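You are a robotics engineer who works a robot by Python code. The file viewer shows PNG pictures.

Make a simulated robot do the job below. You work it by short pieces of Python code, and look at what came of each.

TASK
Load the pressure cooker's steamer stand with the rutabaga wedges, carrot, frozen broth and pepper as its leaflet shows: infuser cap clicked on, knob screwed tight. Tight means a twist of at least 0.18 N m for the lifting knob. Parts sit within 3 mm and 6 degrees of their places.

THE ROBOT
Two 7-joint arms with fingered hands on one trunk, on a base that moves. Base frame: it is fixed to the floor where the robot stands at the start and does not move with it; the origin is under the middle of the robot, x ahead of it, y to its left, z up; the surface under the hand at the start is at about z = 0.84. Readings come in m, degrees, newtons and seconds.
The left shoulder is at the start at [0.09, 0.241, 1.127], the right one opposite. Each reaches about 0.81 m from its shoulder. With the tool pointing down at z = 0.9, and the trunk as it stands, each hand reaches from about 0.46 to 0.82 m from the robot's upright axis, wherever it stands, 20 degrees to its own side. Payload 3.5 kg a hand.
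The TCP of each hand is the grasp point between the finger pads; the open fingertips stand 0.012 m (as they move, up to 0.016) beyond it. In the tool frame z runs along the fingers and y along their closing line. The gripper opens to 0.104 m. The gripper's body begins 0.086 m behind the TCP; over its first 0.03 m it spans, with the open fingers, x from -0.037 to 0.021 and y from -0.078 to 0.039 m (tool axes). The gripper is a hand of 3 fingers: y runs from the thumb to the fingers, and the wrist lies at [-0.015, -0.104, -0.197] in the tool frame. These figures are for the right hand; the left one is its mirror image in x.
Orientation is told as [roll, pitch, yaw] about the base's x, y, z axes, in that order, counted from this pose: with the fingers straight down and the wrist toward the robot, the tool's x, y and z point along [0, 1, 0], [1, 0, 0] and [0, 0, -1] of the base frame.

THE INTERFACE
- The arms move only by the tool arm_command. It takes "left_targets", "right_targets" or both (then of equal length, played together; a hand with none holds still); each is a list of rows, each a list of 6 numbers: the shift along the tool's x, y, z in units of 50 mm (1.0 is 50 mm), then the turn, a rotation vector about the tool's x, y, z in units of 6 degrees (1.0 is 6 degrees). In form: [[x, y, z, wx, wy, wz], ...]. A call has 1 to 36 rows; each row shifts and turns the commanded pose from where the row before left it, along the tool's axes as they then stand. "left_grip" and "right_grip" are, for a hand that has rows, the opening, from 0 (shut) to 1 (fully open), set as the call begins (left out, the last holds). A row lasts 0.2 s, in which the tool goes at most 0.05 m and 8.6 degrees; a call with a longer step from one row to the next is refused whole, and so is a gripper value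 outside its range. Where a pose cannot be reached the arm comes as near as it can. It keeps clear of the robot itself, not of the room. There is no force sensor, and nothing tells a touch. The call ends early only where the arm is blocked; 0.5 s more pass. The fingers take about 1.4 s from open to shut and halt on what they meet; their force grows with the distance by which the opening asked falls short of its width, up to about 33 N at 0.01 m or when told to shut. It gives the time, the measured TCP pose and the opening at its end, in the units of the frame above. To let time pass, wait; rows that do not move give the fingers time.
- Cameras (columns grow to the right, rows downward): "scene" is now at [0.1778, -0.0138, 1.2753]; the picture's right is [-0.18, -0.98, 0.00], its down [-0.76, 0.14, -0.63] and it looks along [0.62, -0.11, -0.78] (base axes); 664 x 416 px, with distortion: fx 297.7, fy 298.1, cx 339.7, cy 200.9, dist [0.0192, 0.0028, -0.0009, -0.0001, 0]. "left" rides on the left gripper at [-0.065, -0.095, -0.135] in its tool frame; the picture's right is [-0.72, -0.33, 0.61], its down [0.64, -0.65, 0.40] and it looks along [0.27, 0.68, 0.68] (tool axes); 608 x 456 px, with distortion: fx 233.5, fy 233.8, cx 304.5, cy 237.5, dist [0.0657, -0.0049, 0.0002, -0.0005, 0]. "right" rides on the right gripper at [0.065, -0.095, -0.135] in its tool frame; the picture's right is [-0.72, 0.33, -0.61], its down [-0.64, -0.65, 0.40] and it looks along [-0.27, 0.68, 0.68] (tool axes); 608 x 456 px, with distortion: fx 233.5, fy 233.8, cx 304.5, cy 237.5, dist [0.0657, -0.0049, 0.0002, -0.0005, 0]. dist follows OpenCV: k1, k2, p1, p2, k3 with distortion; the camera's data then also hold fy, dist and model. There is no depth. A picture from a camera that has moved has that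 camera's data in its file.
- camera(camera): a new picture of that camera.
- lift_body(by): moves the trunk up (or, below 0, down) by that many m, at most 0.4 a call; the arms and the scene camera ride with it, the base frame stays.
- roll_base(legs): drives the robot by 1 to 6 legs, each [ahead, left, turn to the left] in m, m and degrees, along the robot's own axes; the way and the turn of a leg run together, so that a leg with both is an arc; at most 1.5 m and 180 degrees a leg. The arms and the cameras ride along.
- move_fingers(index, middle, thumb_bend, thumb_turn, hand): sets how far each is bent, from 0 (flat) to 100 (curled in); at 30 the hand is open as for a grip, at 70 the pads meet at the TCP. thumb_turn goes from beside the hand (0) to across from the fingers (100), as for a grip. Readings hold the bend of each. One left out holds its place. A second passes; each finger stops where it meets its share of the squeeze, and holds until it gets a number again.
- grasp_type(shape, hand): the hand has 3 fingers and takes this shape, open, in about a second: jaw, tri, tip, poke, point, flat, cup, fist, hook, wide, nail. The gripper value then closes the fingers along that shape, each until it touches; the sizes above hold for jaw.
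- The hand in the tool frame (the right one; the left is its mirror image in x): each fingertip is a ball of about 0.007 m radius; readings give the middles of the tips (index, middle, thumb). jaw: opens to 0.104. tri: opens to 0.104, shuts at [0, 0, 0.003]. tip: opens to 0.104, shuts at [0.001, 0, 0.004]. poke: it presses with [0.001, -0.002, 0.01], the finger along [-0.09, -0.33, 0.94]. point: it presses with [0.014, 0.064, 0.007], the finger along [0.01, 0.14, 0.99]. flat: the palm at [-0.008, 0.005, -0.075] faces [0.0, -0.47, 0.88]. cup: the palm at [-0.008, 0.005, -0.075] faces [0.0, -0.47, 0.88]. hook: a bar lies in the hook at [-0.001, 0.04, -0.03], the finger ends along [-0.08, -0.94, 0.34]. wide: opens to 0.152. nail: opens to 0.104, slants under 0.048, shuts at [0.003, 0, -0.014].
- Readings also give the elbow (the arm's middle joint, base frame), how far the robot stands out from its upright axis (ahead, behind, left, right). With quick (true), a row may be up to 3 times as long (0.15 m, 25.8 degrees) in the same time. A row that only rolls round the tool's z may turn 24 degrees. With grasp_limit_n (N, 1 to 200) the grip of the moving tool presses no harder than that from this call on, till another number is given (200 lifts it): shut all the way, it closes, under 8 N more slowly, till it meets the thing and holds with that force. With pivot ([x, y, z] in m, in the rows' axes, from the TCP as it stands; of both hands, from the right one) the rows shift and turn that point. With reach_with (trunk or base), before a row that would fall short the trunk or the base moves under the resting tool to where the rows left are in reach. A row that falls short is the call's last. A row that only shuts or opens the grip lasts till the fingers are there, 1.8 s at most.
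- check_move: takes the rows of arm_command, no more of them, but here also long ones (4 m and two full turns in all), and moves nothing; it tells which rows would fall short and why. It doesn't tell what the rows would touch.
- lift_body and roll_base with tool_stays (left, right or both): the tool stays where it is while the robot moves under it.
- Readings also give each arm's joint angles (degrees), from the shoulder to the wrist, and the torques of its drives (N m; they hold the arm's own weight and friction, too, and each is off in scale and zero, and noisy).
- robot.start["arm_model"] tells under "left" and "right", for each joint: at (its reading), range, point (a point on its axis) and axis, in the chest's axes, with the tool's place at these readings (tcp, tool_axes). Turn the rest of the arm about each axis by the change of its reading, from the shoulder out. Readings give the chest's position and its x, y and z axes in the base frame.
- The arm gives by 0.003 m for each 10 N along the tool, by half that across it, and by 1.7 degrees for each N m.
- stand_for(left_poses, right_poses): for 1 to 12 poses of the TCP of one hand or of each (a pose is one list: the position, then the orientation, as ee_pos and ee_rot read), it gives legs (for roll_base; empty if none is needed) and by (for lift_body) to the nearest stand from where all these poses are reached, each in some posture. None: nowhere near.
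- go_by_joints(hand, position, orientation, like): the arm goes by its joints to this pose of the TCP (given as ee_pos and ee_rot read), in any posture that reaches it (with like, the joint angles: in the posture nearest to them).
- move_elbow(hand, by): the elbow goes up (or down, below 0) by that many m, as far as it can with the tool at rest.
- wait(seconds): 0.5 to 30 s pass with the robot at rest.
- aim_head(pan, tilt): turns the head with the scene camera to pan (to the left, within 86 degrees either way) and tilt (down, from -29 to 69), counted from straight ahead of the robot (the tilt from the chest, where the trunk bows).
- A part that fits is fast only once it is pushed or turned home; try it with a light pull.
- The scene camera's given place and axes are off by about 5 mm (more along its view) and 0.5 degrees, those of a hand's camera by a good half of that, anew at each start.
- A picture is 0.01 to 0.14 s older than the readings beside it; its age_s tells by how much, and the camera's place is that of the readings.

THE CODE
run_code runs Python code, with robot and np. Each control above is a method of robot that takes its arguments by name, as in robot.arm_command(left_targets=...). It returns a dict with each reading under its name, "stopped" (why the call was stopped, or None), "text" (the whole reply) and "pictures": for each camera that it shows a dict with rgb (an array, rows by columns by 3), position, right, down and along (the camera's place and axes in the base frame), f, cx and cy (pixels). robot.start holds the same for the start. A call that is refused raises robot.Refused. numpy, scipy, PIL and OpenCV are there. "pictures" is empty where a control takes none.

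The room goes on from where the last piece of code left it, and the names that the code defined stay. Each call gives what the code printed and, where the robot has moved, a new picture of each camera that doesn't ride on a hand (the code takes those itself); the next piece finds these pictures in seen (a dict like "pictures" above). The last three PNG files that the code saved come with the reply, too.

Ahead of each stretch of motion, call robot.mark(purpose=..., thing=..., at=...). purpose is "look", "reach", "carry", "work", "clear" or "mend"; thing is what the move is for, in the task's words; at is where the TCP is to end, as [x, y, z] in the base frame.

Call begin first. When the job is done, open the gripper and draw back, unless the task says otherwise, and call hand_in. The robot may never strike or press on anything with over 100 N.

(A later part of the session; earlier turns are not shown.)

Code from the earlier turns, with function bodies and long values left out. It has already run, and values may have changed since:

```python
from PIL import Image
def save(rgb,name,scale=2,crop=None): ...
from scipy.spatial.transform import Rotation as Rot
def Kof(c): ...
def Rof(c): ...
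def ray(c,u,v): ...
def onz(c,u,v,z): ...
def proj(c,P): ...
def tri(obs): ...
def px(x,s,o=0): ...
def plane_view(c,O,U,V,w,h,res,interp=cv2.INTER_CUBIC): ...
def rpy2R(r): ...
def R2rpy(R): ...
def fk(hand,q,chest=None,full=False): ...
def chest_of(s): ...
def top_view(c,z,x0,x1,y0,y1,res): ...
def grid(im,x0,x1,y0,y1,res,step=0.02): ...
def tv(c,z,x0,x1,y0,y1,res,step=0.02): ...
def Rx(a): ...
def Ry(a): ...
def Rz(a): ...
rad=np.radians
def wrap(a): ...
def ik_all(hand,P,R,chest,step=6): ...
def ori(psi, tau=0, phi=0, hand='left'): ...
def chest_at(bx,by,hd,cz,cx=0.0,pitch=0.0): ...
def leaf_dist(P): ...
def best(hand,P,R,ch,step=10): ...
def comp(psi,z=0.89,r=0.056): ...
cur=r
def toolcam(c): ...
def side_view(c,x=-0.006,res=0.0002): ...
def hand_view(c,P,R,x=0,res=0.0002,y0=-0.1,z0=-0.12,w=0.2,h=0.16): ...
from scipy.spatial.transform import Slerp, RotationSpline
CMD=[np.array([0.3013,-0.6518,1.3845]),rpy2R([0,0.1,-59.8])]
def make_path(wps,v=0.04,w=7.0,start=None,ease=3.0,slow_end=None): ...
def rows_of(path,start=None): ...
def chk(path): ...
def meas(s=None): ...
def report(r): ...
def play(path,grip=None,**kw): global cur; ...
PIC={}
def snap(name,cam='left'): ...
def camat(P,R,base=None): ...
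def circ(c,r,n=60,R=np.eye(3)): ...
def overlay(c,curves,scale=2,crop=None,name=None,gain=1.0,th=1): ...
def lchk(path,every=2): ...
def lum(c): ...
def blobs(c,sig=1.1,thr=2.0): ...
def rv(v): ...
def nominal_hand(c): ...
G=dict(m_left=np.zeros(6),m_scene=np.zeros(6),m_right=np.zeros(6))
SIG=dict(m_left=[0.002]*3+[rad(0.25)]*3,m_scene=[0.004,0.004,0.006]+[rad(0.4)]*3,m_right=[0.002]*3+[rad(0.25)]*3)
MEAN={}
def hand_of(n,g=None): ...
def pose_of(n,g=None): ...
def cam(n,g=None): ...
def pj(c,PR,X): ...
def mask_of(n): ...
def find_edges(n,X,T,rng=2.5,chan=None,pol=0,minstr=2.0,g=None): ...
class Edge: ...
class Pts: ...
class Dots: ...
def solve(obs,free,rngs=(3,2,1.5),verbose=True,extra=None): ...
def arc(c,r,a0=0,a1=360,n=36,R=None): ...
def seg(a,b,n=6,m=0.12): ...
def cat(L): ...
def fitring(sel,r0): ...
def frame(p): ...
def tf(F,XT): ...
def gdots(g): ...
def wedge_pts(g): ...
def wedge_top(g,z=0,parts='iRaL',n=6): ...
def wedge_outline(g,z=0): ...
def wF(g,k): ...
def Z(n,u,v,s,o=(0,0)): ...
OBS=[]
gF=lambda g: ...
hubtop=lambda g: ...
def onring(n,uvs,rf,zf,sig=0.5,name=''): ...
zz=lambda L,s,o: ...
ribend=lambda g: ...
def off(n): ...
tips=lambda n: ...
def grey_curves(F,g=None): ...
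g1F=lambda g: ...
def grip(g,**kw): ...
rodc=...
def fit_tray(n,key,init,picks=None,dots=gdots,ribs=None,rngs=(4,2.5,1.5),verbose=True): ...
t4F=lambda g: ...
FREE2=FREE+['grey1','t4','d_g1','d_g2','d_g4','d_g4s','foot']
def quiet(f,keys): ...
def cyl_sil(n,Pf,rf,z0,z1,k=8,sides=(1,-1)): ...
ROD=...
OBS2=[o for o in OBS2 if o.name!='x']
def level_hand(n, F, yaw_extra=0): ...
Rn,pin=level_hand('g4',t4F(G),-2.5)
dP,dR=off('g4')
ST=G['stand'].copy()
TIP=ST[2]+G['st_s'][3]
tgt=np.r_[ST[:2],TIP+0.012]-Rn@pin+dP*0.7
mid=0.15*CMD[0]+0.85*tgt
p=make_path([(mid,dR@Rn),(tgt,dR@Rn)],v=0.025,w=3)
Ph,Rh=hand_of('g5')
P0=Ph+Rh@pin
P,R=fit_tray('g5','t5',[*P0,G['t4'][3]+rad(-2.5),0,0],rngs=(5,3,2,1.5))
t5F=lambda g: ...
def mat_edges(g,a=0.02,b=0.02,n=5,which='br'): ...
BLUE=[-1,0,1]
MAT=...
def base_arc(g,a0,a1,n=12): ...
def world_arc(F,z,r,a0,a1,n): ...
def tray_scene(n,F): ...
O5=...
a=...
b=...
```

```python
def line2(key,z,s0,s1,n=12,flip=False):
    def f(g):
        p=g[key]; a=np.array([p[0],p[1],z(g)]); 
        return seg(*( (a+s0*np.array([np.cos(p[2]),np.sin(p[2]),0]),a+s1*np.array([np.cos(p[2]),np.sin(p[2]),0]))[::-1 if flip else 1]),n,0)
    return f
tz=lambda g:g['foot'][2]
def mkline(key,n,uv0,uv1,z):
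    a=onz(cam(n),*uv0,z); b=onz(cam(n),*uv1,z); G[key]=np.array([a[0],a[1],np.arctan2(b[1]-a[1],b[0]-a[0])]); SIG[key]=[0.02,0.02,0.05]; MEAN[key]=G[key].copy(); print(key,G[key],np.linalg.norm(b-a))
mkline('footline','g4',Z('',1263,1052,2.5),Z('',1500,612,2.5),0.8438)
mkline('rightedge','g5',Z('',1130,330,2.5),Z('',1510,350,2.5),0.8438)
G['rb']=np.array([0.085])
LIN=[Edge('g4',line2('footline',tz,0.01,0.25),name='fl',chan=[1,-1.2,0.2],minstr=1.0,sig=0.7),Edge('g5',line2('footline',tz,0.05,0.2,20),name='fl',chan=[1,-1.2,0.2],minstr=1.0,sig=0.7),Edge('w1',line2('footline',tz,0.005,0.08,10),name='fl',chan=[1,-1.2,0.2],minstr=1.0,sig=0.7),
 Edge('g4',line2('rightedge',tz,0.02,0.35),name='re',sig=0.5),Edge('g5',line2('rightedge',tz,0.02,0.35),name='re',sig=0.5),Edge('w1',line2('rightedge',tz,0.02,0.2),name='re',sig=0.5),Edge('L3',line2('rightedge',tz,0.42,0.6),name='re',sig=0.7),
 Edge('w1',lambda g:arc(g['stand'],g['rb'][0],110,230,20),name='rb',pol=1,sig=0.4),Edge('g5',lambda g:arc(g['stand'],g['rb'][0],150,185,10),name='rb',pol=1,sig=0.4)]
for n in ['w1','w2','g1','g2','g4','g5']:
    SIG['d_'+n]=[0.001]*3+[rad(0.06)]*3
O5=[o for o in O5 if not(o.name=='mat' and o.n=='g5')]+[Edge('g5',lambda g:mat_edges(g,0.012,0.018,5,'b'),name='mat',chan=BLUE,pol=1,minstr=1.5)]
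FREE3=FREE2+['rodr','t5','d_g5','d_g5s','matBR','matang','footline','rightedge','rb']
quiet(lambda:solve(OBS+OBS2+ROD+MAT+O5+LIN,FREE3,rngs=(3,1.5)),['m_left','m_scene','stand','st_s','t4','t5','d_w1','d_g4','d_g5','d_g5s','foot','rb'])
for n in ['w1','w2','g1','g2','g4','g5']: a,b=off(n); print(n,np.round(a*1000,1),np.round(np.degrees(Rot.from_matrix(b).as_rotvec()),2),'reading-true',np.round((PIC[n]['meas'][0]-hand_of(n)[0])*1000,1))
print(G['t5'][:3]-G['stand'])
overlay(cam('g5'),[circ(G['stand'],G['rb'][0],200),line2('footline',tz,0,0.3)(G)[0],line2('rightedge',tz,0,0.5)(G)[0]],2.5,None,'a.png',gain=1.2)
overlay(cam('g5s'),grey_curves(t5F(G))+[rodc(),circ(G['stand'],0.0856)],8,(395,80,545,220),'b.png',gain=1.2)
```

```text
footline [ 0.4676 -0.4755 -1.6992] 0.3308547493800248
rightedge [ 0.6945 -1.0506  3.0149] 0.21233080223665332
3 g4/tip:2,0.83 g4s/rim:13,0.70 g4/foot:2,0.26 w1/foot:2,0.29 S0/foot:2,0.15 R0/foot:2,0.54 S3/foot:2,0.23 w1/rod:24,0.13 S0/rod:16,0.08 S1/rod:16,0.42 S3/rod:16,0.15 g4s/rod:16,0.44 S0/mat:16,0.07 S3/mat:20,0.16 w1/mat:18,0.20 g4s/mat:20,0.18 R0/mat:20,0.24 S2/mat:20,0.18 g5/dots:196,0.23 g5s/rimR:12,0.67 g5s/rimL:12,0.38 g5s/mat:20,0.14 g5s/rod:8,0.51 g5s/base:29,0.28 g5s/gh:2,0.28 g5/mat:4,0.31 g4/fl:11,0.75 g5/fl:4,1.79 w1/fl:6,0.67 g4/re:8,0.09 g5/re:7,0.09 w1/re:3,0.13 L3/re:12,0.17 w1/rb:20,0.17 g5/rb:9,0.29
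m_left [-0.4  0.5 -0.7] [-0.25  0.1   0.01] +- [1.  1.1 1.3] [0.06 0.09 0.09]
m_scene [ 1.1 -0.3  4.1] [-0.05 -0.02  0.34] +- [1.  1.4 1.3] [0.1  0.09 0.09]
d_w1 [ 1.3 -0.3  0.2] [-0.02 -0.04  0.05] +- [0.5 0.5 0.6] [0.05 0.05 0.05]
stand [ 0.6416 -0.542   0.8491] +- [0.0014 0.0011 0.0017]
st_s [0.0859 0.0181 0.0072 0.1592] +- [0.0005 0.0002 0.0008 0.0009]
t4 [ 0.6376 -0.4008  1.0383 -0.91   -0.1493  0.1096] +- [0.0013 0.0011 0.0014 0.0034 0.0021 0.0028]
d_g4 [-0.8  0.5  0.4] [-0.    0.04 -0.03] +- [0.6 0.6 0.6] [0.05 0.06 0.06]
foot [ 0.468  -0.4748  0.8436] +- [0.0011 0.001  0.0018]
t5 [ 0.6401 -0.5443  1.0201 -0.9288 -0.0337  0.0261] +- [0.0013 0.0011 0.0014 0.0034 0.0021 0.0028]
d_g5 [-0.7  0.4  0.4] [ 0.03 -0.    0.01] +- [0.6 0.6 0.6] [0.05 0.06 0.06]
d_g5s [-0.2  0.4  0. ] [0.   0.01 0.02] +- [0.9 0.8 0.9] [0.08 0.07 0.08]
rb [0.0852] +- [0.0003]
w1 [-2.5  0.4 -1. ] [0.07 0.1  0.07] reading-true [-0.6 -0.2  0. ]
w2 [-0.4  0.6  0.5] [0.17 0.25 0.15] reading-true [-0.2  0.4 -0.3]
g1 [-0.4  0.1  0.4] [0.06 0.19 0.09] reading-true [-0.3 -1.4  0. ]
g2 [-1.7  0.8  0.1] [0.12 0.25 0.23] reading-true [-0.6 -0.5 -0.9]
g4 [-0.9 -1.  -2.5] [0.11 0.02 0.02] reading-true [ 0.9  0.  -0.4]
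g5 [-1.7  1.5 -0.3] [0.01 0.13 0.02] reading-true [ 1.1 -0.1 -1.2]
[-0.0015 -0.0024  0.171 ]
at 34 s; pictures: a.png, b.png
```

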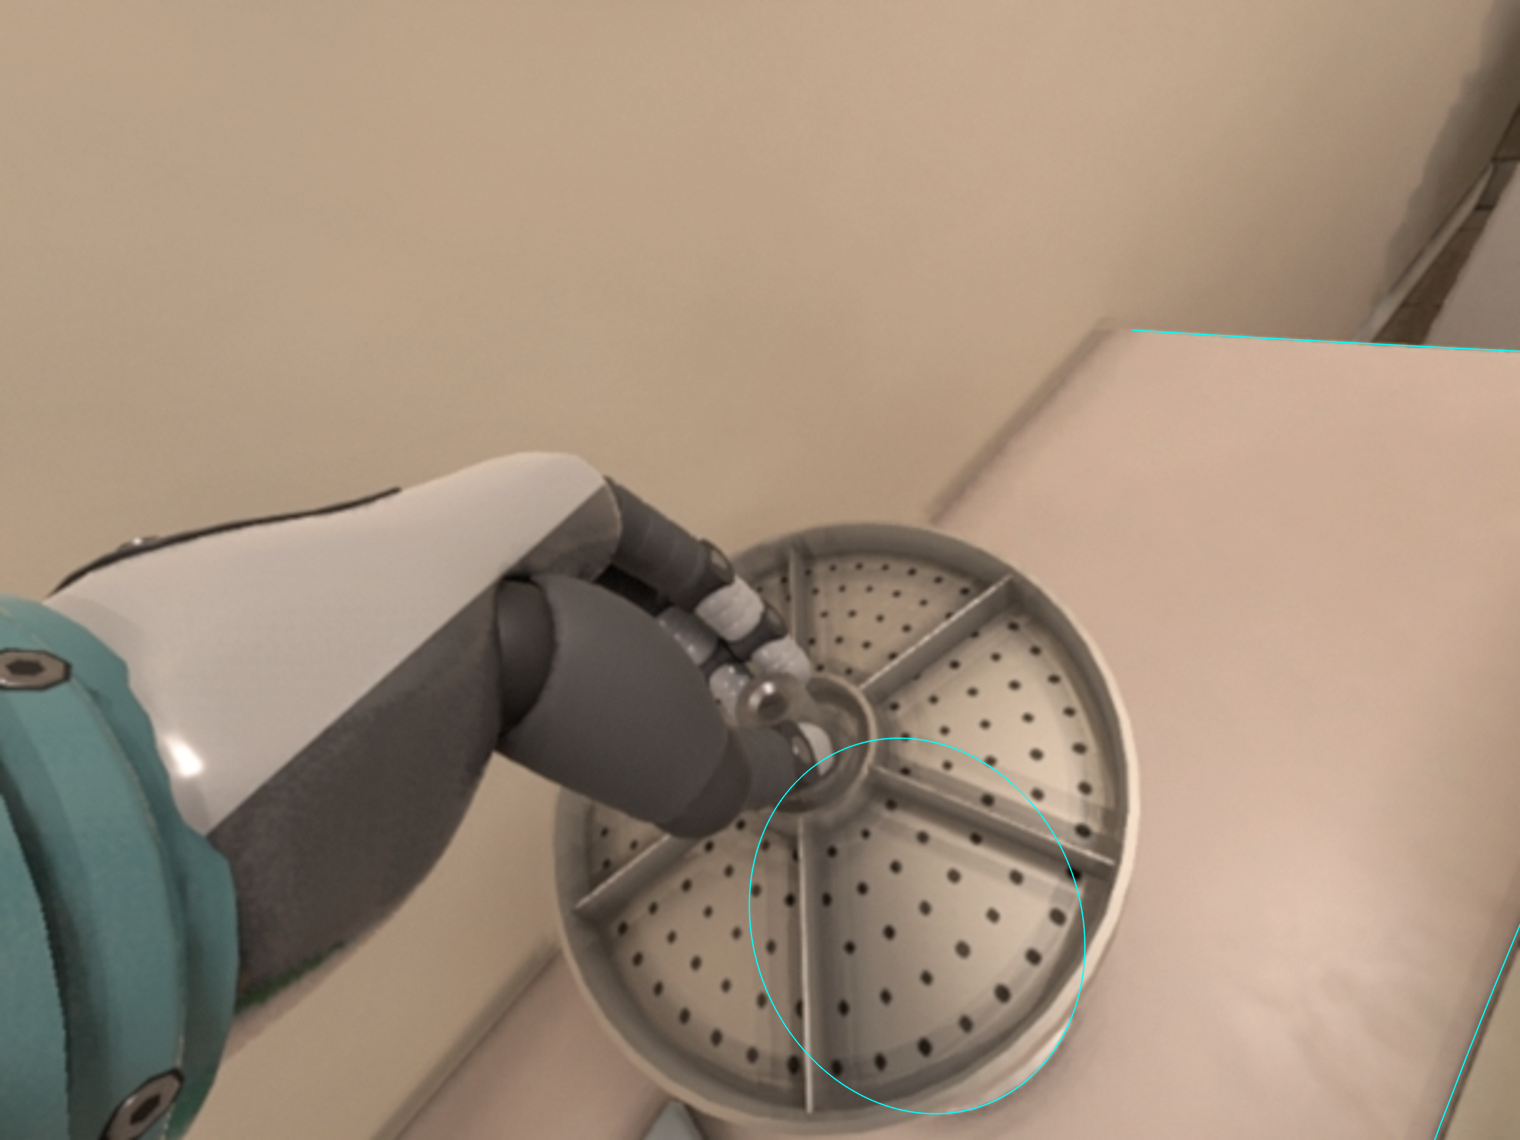

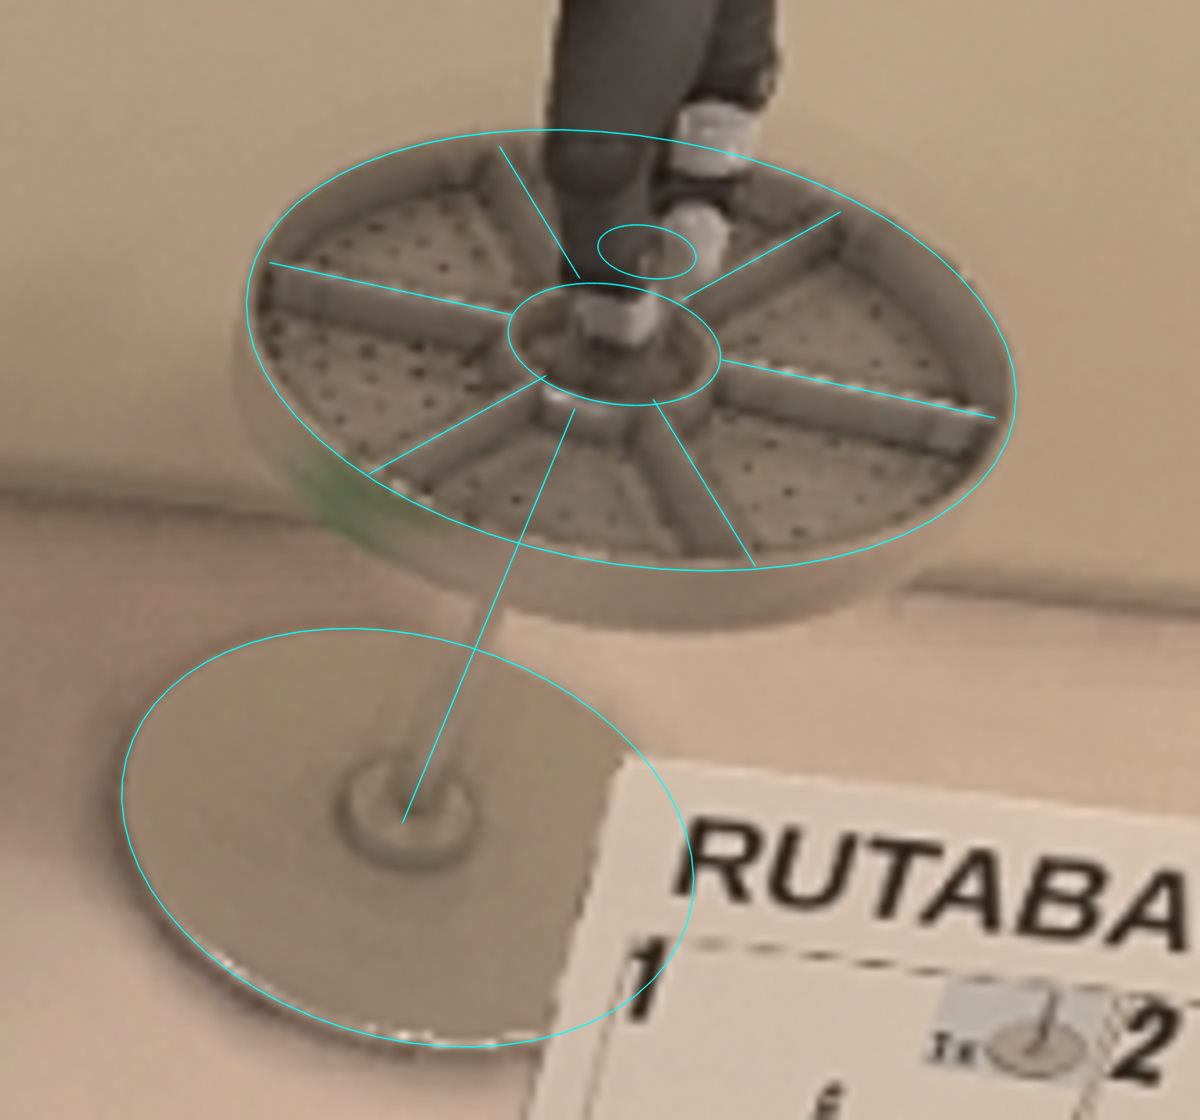

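```python
ST=G['stand'].copy(); TIP=ST[2]+G['st_s'][3]
Rn,pin=level_hand('g5',t5F(G),-1.0); dP,dR=off('g5')
creep=0.0004*np.array([np.cos(rad(55)),np.sin(rad(55)),0])
a=np.r_[ST[:2]+[-0.0002,-0.0003],TIP+0.007]-Rn@pin+dP+creep
b=a+[0,0,-0.012]
print(a-CMD[0])
p=[(CMD[0]*0.4+a*0.6+[0,0,0.001],dR@Slerp([0,1],Rot.from_matrix([hand_of('g5')[1],Rn]))(0.6).as_matrix()),(a,dR@Rn),(a+[0,0,-0.003],dR@Rn),(a+[0,0,-0.008],dR@Rn),(b,dR@Rn)]
robot.mark(purpose='carry',thing='grey steamer tray',at=list(map(float,b)))
play(p); snap('g6'); snap('g6s','scene'); print(cur['left_fingertips'])
Ph,Rh=hand_of('g6'); P0=Ph+Rh@pin
P,R=fit_tray('g6','t6',[*P0,G['t5'][3]+rad(-1),0,0],rngs=(6,3,2,1.5)); print(P-np.r_[ST[:2],TIP])
overlay(cam('g6'),grey_curves((P,R))+[circ(G['stand'],G['rb'][0],200)],2.5,None,'a.png',gain=1.2)
overlay(cam('g6s'),grey_curves((P,R))+[rodc(),circ(G['stand'],0.0856)],8,(395,80,545,220),'b.png',gain=1.2)
```

```text
[ 0.0008  0.0014 -0.0049]
t 34.9 stopped None pos [ 0.6407 -0.5439  1.0316] dP(mm) [ 0.5 -1.  -0.7] dR [-0.    0.29  0.07] gap 0.0129 bend [67.0, 66.0, 64.0, 100.0]
   q [-38.2, 130.4, 12.8, 104.4, 56.1, -23.4, 107.1] elbow [0.5485, -0.2049, 1.3845] chest z 1.2597 tq [10.67, 4.77, 6.26, -2.6, -0.3, 0.24, 0.12]
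[[-0.0072, 0.0123, 0.0028], [0.0114, 0.0124, 0.0044], [-0.0001, -0.0147, 0.002]]
g6/dots:194,0.21
t6 [ 0.64   -0.5411  1.0031 -0.9428 -0.0077  0.0104] +- [0.     0.     0.0001 0.0007 0.0017 0.0025]
centre [ 0.64   -0.5411  1.0031] normal [0.0104 0.0077 0.9999] tilt 0.74 yaw -54.0 | in hand [ 0.0102 -0.0023  0.0274] [-0.2836  0.0254 -0.9586]
[-0.0017  0.0008 -0.0052]
at 35 s; pictures: scene, a.png, b.png
```

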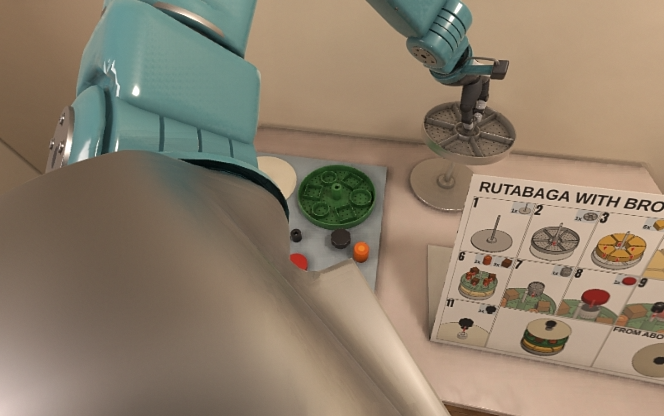

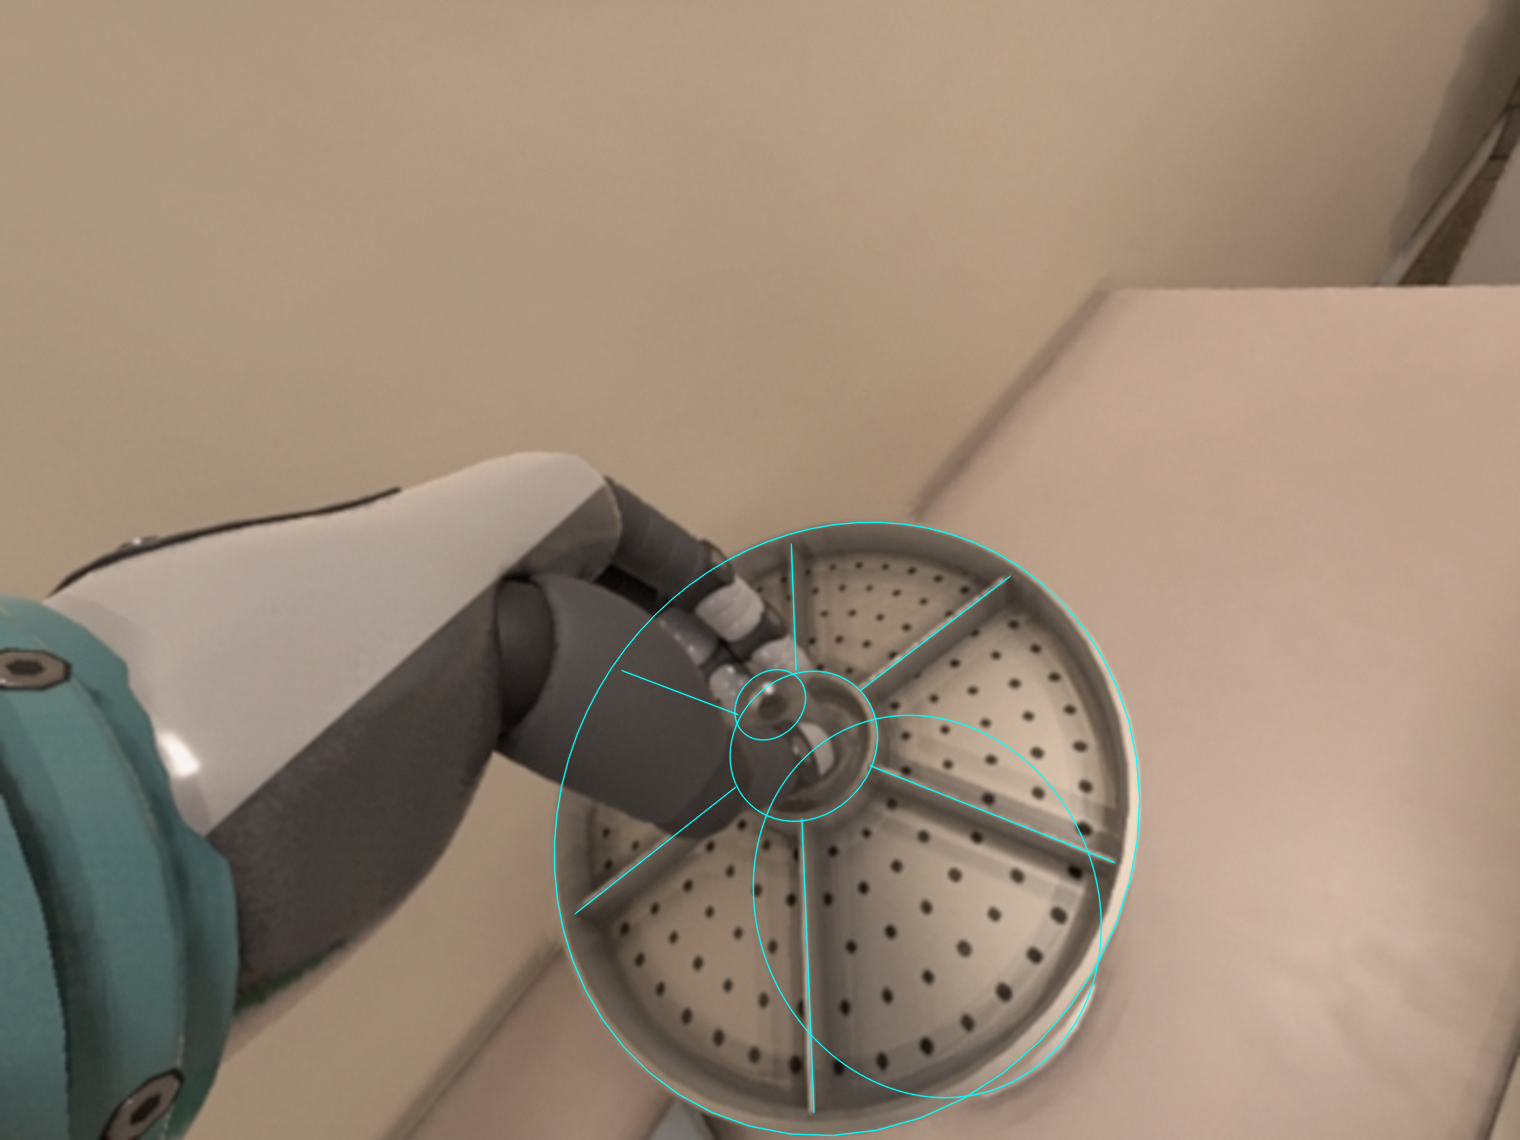

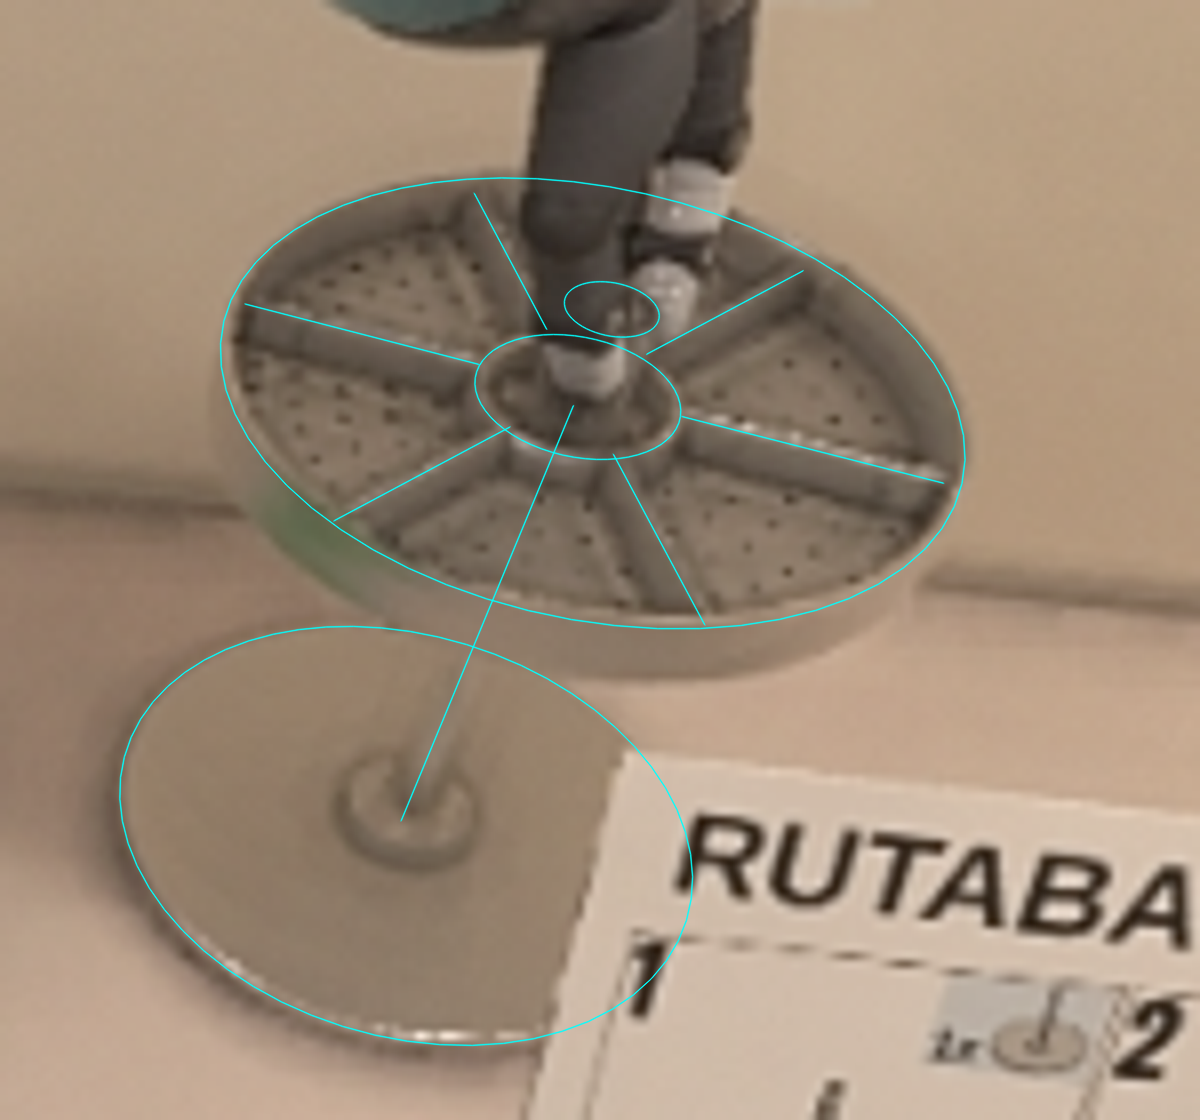

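```python
piv=np.array([0.003,-0.002,0.003])
P0,Rs=CMD[0].copy(),CMD[1].copy(); pv=P0+Rs@piv
def retilt(R,deg): return R@Ry(rad(deg))
print(R2rpy(Rs),R2rpy(retilt(Rs,-11.5)))
sg=-1 if R2rpy(retilt(Rs,-11.5))[0]<R2rpy(Rs)[0] else 1
p=[]
for dz,f in [(0.003,0),(0.010,0),(0.020,0),(0.030,0),(0.038,0.05),(0.044,0.2),(0.049,0.4),(0.053,0.6),(0.056,0.8),(0.059,0.95),(0.060,1)]:
    R=retilt(Rs,sg*11.5*f); p.append((pv+np.array([0.0008,-0.0004,0])*min(1,dz/0.01)-[0,0,dz]-R@piv,R))
chk(p)
robot.mark(purpose='carry',thing='grey steamer tray',at=[0.641,-0.542,0.889])
play(p,grip=0,grasp_limit_n=7); snap('g7'); snap('g7s','scene'); print(cur['left_fingertips'])
P,R=fit_tray('g7','t7',[*(G['t6'][:3]+[0.0008,-0.0004,-0.06]),G['t6'][3],0,0],rngs=(6,4,2,1.5)); print(P-np.r_[ST[:2],TIP])
overlay(cam('g7'),grey_curves((P,R))+[circ(G['stand'],G['rb'][0],200),(rodc(),1)],4,(170,170,490,456),'a.png',gain=1.3)
overlay(cam('g7s'),[circ(G['stand'],0.0856)],8,(395,70,545,220),'b.png',gain=1.2)
```

```text
[-17.0395  -1.3408 -33.6749] [-28.5395  -1.3408 -33.6749]
11 rows; every row is in reach | left fingertips at the last pose, as now bent (base frame): [[0.648, -0.556, 0.974], [0.658, -0.544, 0.965], [0.629, -0.535, 0.971]]
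t 37.4 stopped None pos [ 0.6425 -0.5443  0.9746] dP(mm) [ 1.1 -1.6  2. ] dR [-0.06 -0.15 -0.02] gap 0.0142 bend [66.0, 66.0, 63.0, 100.0]
   q [-57.3, 116.0, 28.8, 100.2, 34.5, -17.7, 117.8] elbow [0.5707, -0.1708, 1.3035] chest z 1.2598 tq [9.02, 2.62, 6.55, -1.72, -0.16, 0.07, -0.02]
[[-0.0066, 0.0118, 0.0045], [0.0098, 0.0128, 0.0039], [0.0002, -0.0172, 0.0029]]
g7/dots:196,0.20
t7 [ 0.6399 -0.5419  0.9446 -0.9104 -0.0338  0.0295] +- [0.     0.     0.0001 0.0006 0.0017 0.0024]
centre [ 0.6399 -0.5419  0.9446] normal [0.0295 0.0337 0.999 ] tilt 2.57 yaw -52.2 | in hand [ 0.0146 -0.0035  0.0264] [-0.4384  0.0314 -0.8982]
[-0.0017  0.0001 -0.0637]
at 37 s; pictures: scene, a.png, b.png
```

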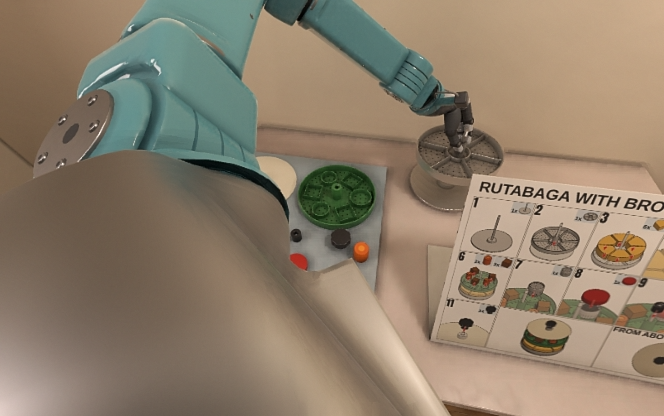

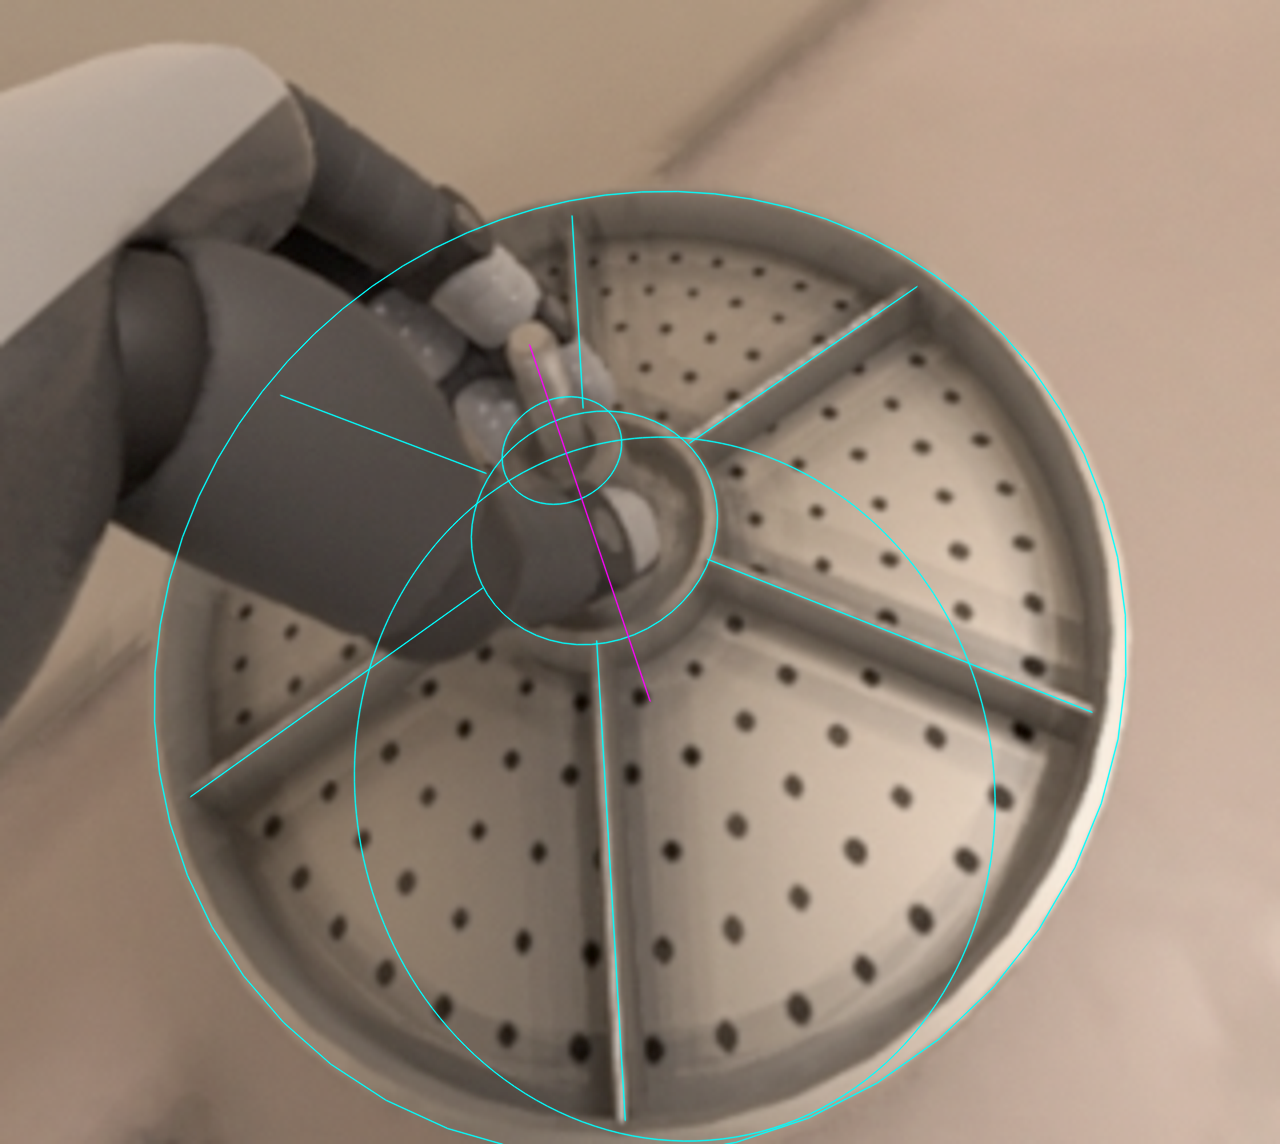

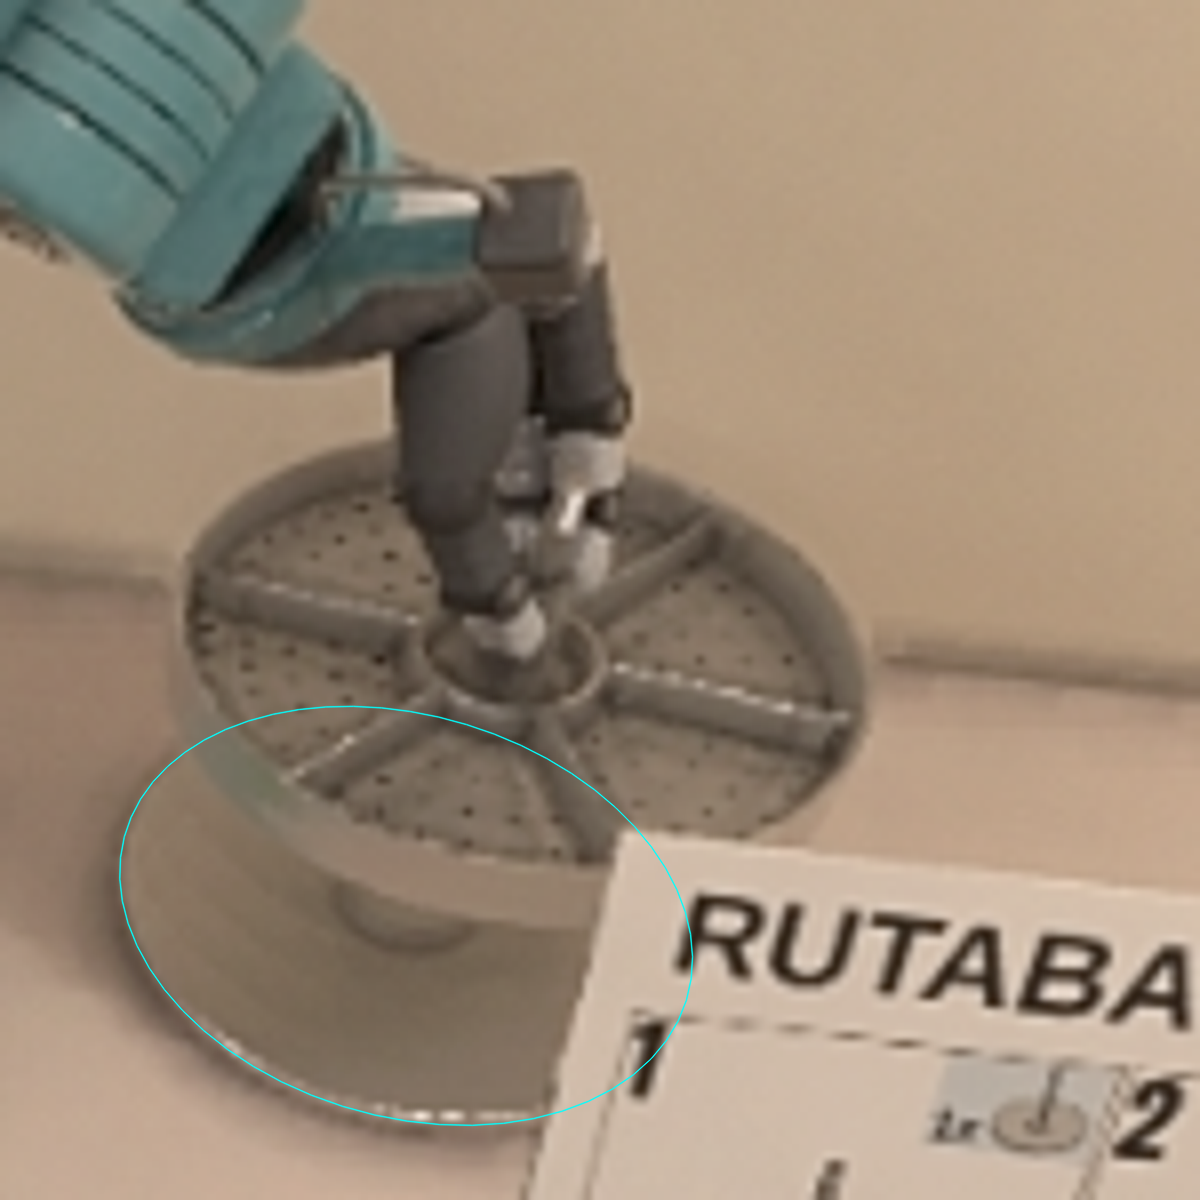

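```python
p=make_path([(CMD[0]+[0,0,-0.0845],CMD[1])],v=0.014,ease=3); t=chk(p)
robot.mark(purpose='carry',thing='grey steamer tray',at=list(map(float,p[-1][0])))
play(p); snap('g8'); snap('g8s','scene'); print(cur['left_fingertips'])
P,R=fit_tray('g8','t8',[*(G['t7'][:3]+[0,0,-0.0845]),G['t7'][3],0,0],rngs=(6,4,2,1.5)); print(P-ST)
overlay(cam('g8'),grey_curves((P,R))+[(rodc(),1)],2.5,None,'a.png',gain=1.3)
overlay(cam('g8s'),[circ(G['stand'],0.0856)],8,(385,90,535,230),'b.png',gain=1.2)
```

```text
10 rows; left hand would fall short: row 7, 8, 9 (row 7: joint 1, 7 at its end (1 is at the shoulder); short by 0.005 m and 0.0 degrees; another posture of the arm reaches the last pose; with reach_with the robot looks for a place from which the rows are in reach) | left fingertips at the last pose, as now bent (base frame): [[0.649, -0.556, 0.888], [0.658, -0.545, 0.881], [0.628, -0.535, 0.886]]
t 39.2 stopped None pos [ 0.6411 -0.5422  0.911 ] dP(mm) [-0.3  0.5 22.9] dR [-0.22 -0.04 -0.13] gap 0.0145 bend [66.0, 66.0, 63.0, 100.0]
   q [-67.8, 125.4, 23.1, 93.0, -13.2, -16.5, 171.9] elbow [0.57, -0.2205, 1.2901] chest z 1.2624 tq [10.1, 1.9, 4.5, -1.78, 0.09, -0.49, 0.01]
time: 39.2
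left_ee_pos: [0.6411, -0.5422, 0.911]
left_ee_rot: [-28.7, -1.5, -33.8]
left_finger_gap: 0.0145
left_shape: jaw
left_bend: [66.0, 66.0, 63.0, 100.0]
left_fingertips: [[-0.0066, 0.0118, 0.0045], [0.0102, 0.0133, 0.0027], [0.0001, -0.0168, 0.0026]]
left_joint angles: [-67.8, 125.4, 23.1, 93.0, -13.2, -16.5, 171.9]
left_joint torques: [10.1, 1.9, 4.5, -1.78, 0.09, -0.49, 0.01]
left_elbow: [0.57, -0.2205, 1.2901]
left hand out of reach, approached as far as the arm can: row 7 (row 7: joint 1, 7 at its end (1 is at the shoulder); short by 0.004 m and 0.0 degrees)
right_ee_pos: [-0.0791, -0.8138, 1.2916]
right_ee_rot: [0.0, 0.2, -59.7]
right_finger_gap: 0.1037
right_shape: jaw
right_bend: [30.0, 30.0, 30.0, 97.0]
right_fingertips: [[0.0057, 0.0574, 0.0028], [-0.0107, 0.0598, 0.0045], [0.0005, -0.0592, 0.0023]]
right_joint angles: [85.2, 63.9, -26.1, 109.1, 77.7, -114.6, 31.5]
right_joint torques: [8.74, 1.18, 2.19, -0.74, -0.23, 0.89, -0.02]
right_elbow: [-0.2972, -0.6867, 1.2626]
left joints allow a turn about the tool's z of: [0.0, -30.0]
trunk travel left (down, up): [-0.355, 0.399]
robot x, y, heading: [0.0379, -0.2571, -60.0]
stands out: [0.59, 0.24, 0.552, 0.581]
chest position: [0.0541, -0.2862, 1.2624]
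chest axes: [[0.5005, -0.8614, -0.0865], [0.8646, 0.5024, 0.0002], [0.0433, -0.0749, 0.9963]]
head pan, tilt: [61.9, 52.0]
Traceback (most recent call last):
  File "code37", line 4, in <module>
    play(p); snap('g8'); snap('g8s','scene'); print(cur['left_fingertips'])
    ~~~~^^^
  File "code15", line 53, in play
    print(r['text']); raise RuntimeError('move ended short')
                      ^^^^^^^^^^^^^^^^^^^^^^^^^^^^^^^^^^^^^^
RuntimeError: move ended short
at 39 s; pictures: scene
```

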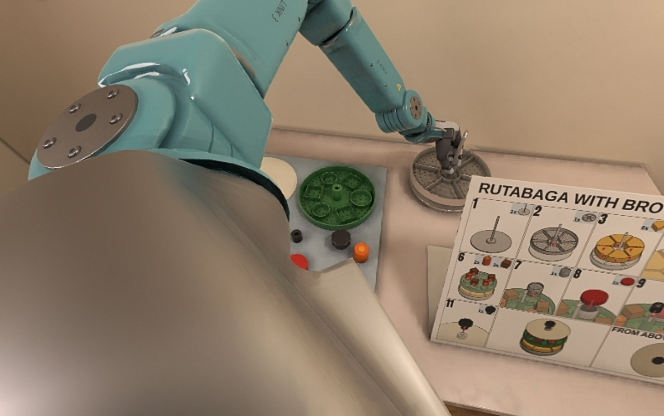

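```python
FIN=(CMD[0].copy(),CMD[1].copy())
ch=chest_of(cur)
for name,P in [('now',meas()[0]),('fin',FIN[0])]:
    o,D=ik_all('left',P,FIN[1],ch,4); print(name,D)
    for m,q,E,W in o:
        if q[1]>90: print('  ',int(m),np.round(q),np.round(E,3))
CMD[0]=np.array([0.6414,-0.5427,0.911])
chk(make_path([FIN],v=0.01))
snap('g8'); P,R=fit_tray('g8','t8',[*(G['t7'][:3]+[0,0,-0.063]),G['t7'][3],0,0],rngs=(6,4,2,1.5)); print(P-ST)
overlay(cam('g8'),grey_curves((P,R))+[(rodc(),1)],2.5,None,'a.png',gain=1.3)
```

```text
now 0.43968866250112415
   0 [-66. 127.  20.  93. 162.  17.  -1.] [ 0.569 -0.228  1.297]
   0 [ -65.  130.   16.   93.  -24.  -18. -172.] [ 0.566 -0.239  1.304]
   1 [-65. 130.  16.  93. 156.  18.   8.] [ 0.566 -0.239  1.304]
   2 [ -64.  133.   12.   93.  -29.  -20. -164.] [ 0.563 -0.25   1.311]
   2 [-64. 133.  12.  93. 151.  20.  16.] [ 0.563 -0.25   1.311]
   2 [ -63.  135.    9.   93.  -33.  -21. -156.] [ 0.559 -0.262  1.316]
   2 [-63. 135.   9.  93. 147.  21.  24.] [ 0.559 -0.262  1.316]
   3 [ -63.  138.    6.   93.  -37.  -23. -150.] [ 0.555 -0.273  1.321]
   3 [-63. 138.   6.  93. 143.  23.  30.] [ 0.555 -0.273  1.321]
   3 [ -62.  141.    2.   93.  -40.  -25. -144.] [ 0.55  -0.285  1.325]
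   3 [-62. 141.   2.  93. 140.  25.  36.] [ 0.55  -0.285  1.325]
   3 [ -62.  144.   -0.   93.  -42.  -27. -138.] [ 0.544 -0.297  1.329]
   3 [-62. 144.  -0.  93. 138.  27.  42.] [ 0.544 -0.297  1.329]
   0 [ -62.  147.   -3.   93.  -43.  -29. -134.] [ 0.539 -0.308  1.331]
   0 [-62. 147.  -3.  93. 137.  29.  46.] [ 0.539 -0.308  1.331]
fin 0.45033092480245634
5 rows; left hand would fall short: row 2, 3, 4 (row 2: joint 1, 7 at its end (1 is at the shoulder); short by 0.006 m and 0.0 degrees; another posture of the arm reaches the last pose; with reach_with the robot looks for a place from which the rows are in reach) | left fingertips at the last pose, as now bent (base frame): [[0.649, -0.555, 0.888], [0.658, -0.544, 0.881], [0.627, -0.535, 0.885]]
g8/dots:192,0.21
t8 [ 0.6394 -0.5413  0.881  -0.8946 -0.0365  0.0207] +- [0.     0.     0.0001 0.0007 0.0018 0.0025]
centre [ 0.6394 -0.5413  0.881 ] normal [0.0207 0.0365 0.9991] tilt 2.41 yaw -51.3 | in hand [ 0.0146 -0.0035  0.0263] [-0.4423  0.0232 -0.8966]
[-0.0022  0.0007  0.0318]
at 39 s; pictures: scene, a.png
```

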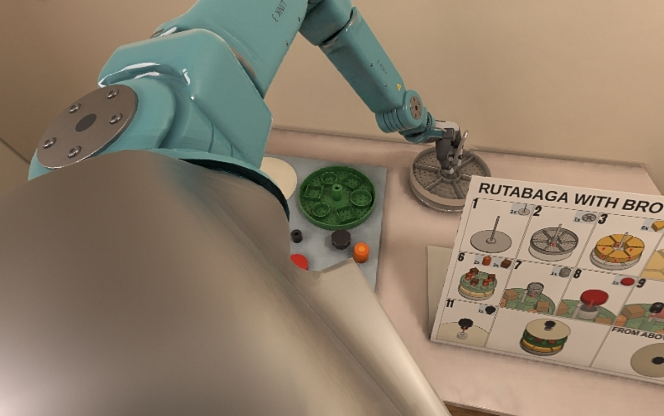

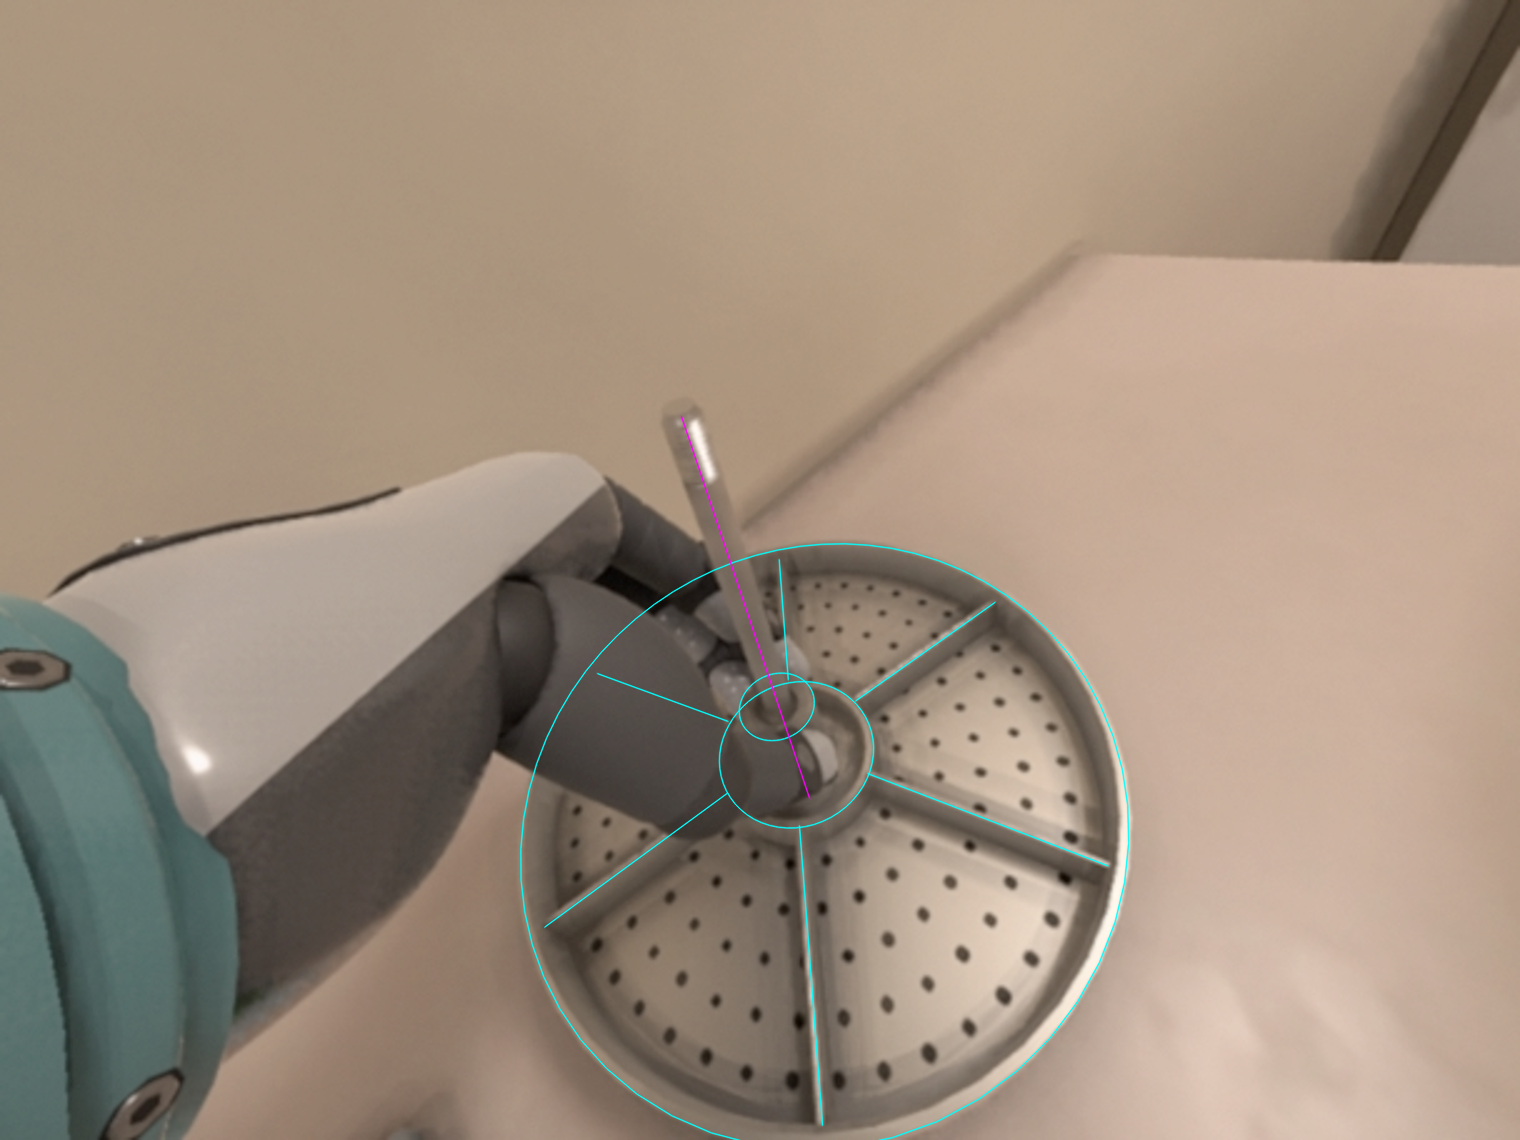

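```python
def about_rod(P,R,deg,c):
    Q=Rz(rad(deg)); c=np.r_[c[:2],0]; return c+Q@(P-c),Q@R
cen_=np.array([0.6410,-0.5422])+0
for deg in [-30,-20,-10,10,20]:
    P,R=about_rod(CMD[0]+[0,0,-0.021],CMD[1],deg,cen_)
    o,D=ik_all('left',P,R,ch,4); L=[(int(m),np.round(q)) for m,q,E,W in o if q[1]>90 and q[5]<0]
    print(deg,round(D,3),L[:1],L[-1:]); chk(make_path([(P,R)],v=0.008,w=4))
```

```text
-30 0.513 [] []
11 rows; left hand would fall short: row 4, 5, 6, 7, 8 (row 4: joint 1, 7 at its end (1 is at the shoulder); short by 0.003 m and 3.0 degrees; another posture of the arm reaches the last pose; with reach_with the robot looks for a place from which the rows are in reach) | left fingertips at the last pose, as now bent (base frame): [[0.641, -0.557, 0.89], [0.654, -0.551, 0.883], [0.632, -0.528, 0.887]]
-20 0.49 [] []
9 rows; left hand would fall short: row 3, 4, 5, 6, 7, 9 (row 3: joint 1, 7 at its end (1 is at the shoulder); short by 0.003 m and 2.0 degrees; another posture of the arm reaches the last pose; with reach_with the robot looks for a place from which the rows are in reach) | left fingertips at the last pose, as now bent (base frame): [[0.644, -0.557, 0.89], [0.656, -0.549, 0.883], [0.63, -0.53, 0.887]]
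-10 0.468 [] []
6 rows; left hand would fall short: row 2, 3, 4, 5 (row 2: joint 1, 7 at its end (1 is at the shoulder); short by 0.004 m and 2.0 degrees; another posture of the arm reaches the last pose; with reach_with the robot looks for a place from which the rows are in reach) | left fingertips at the last pose, as now bent (base frame): [[0.646, -0.556, 0.889], [0.657, -0.546, 0.883], [0.629, -0.532, 0.887]]
10 0.434 [(0, array([ -67.,  142.,    6.,   95.,  -17.,  -30., -158.]))] [(0, array([ -66.,  148.,    0.,   95.,  -21.,  -32., -147.]))]
6 rows; left hand would fall short: row 3, 4, 6 (row 3: joint 1, 7 at its end (1 is at the shoulder); short by 0.007 m and 3.0 degrees; another posture of the arm reaches the last pose; with reach_with the robot looks for a place from which the rows are in reach) | left fingertips at the last pose, as now bent (base frame): [[0.651, -0.554, 0.889], [0.658, -0.541, 0.883], [0.626, -0.538, 0.887]]
20 0.424 [(0, array([ -67.,  143.,    9.,   98.,    1.,  -36., -166.]))] [(0, array([ -66.,  146.,    6.,   98.,   -1.,  -36., -161.]))]
9 rows; left hand would fall short: row 5, 7 (row 5: joint 1, 7 at its end (1 is at the shoulder); short by 0.006 m and 3.0 degrees; another posture of the arm reaches the last pose; with reach_with the robot looks for a place from which the rows are in reach) | left fingertips at the last pose, as now bent (base frame): [[0.652, -0.552, 0.89], [0.657, -0.538, 0.883], [0.625, -0.54, 0.887]]
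at 39 s; pictures: scene
```

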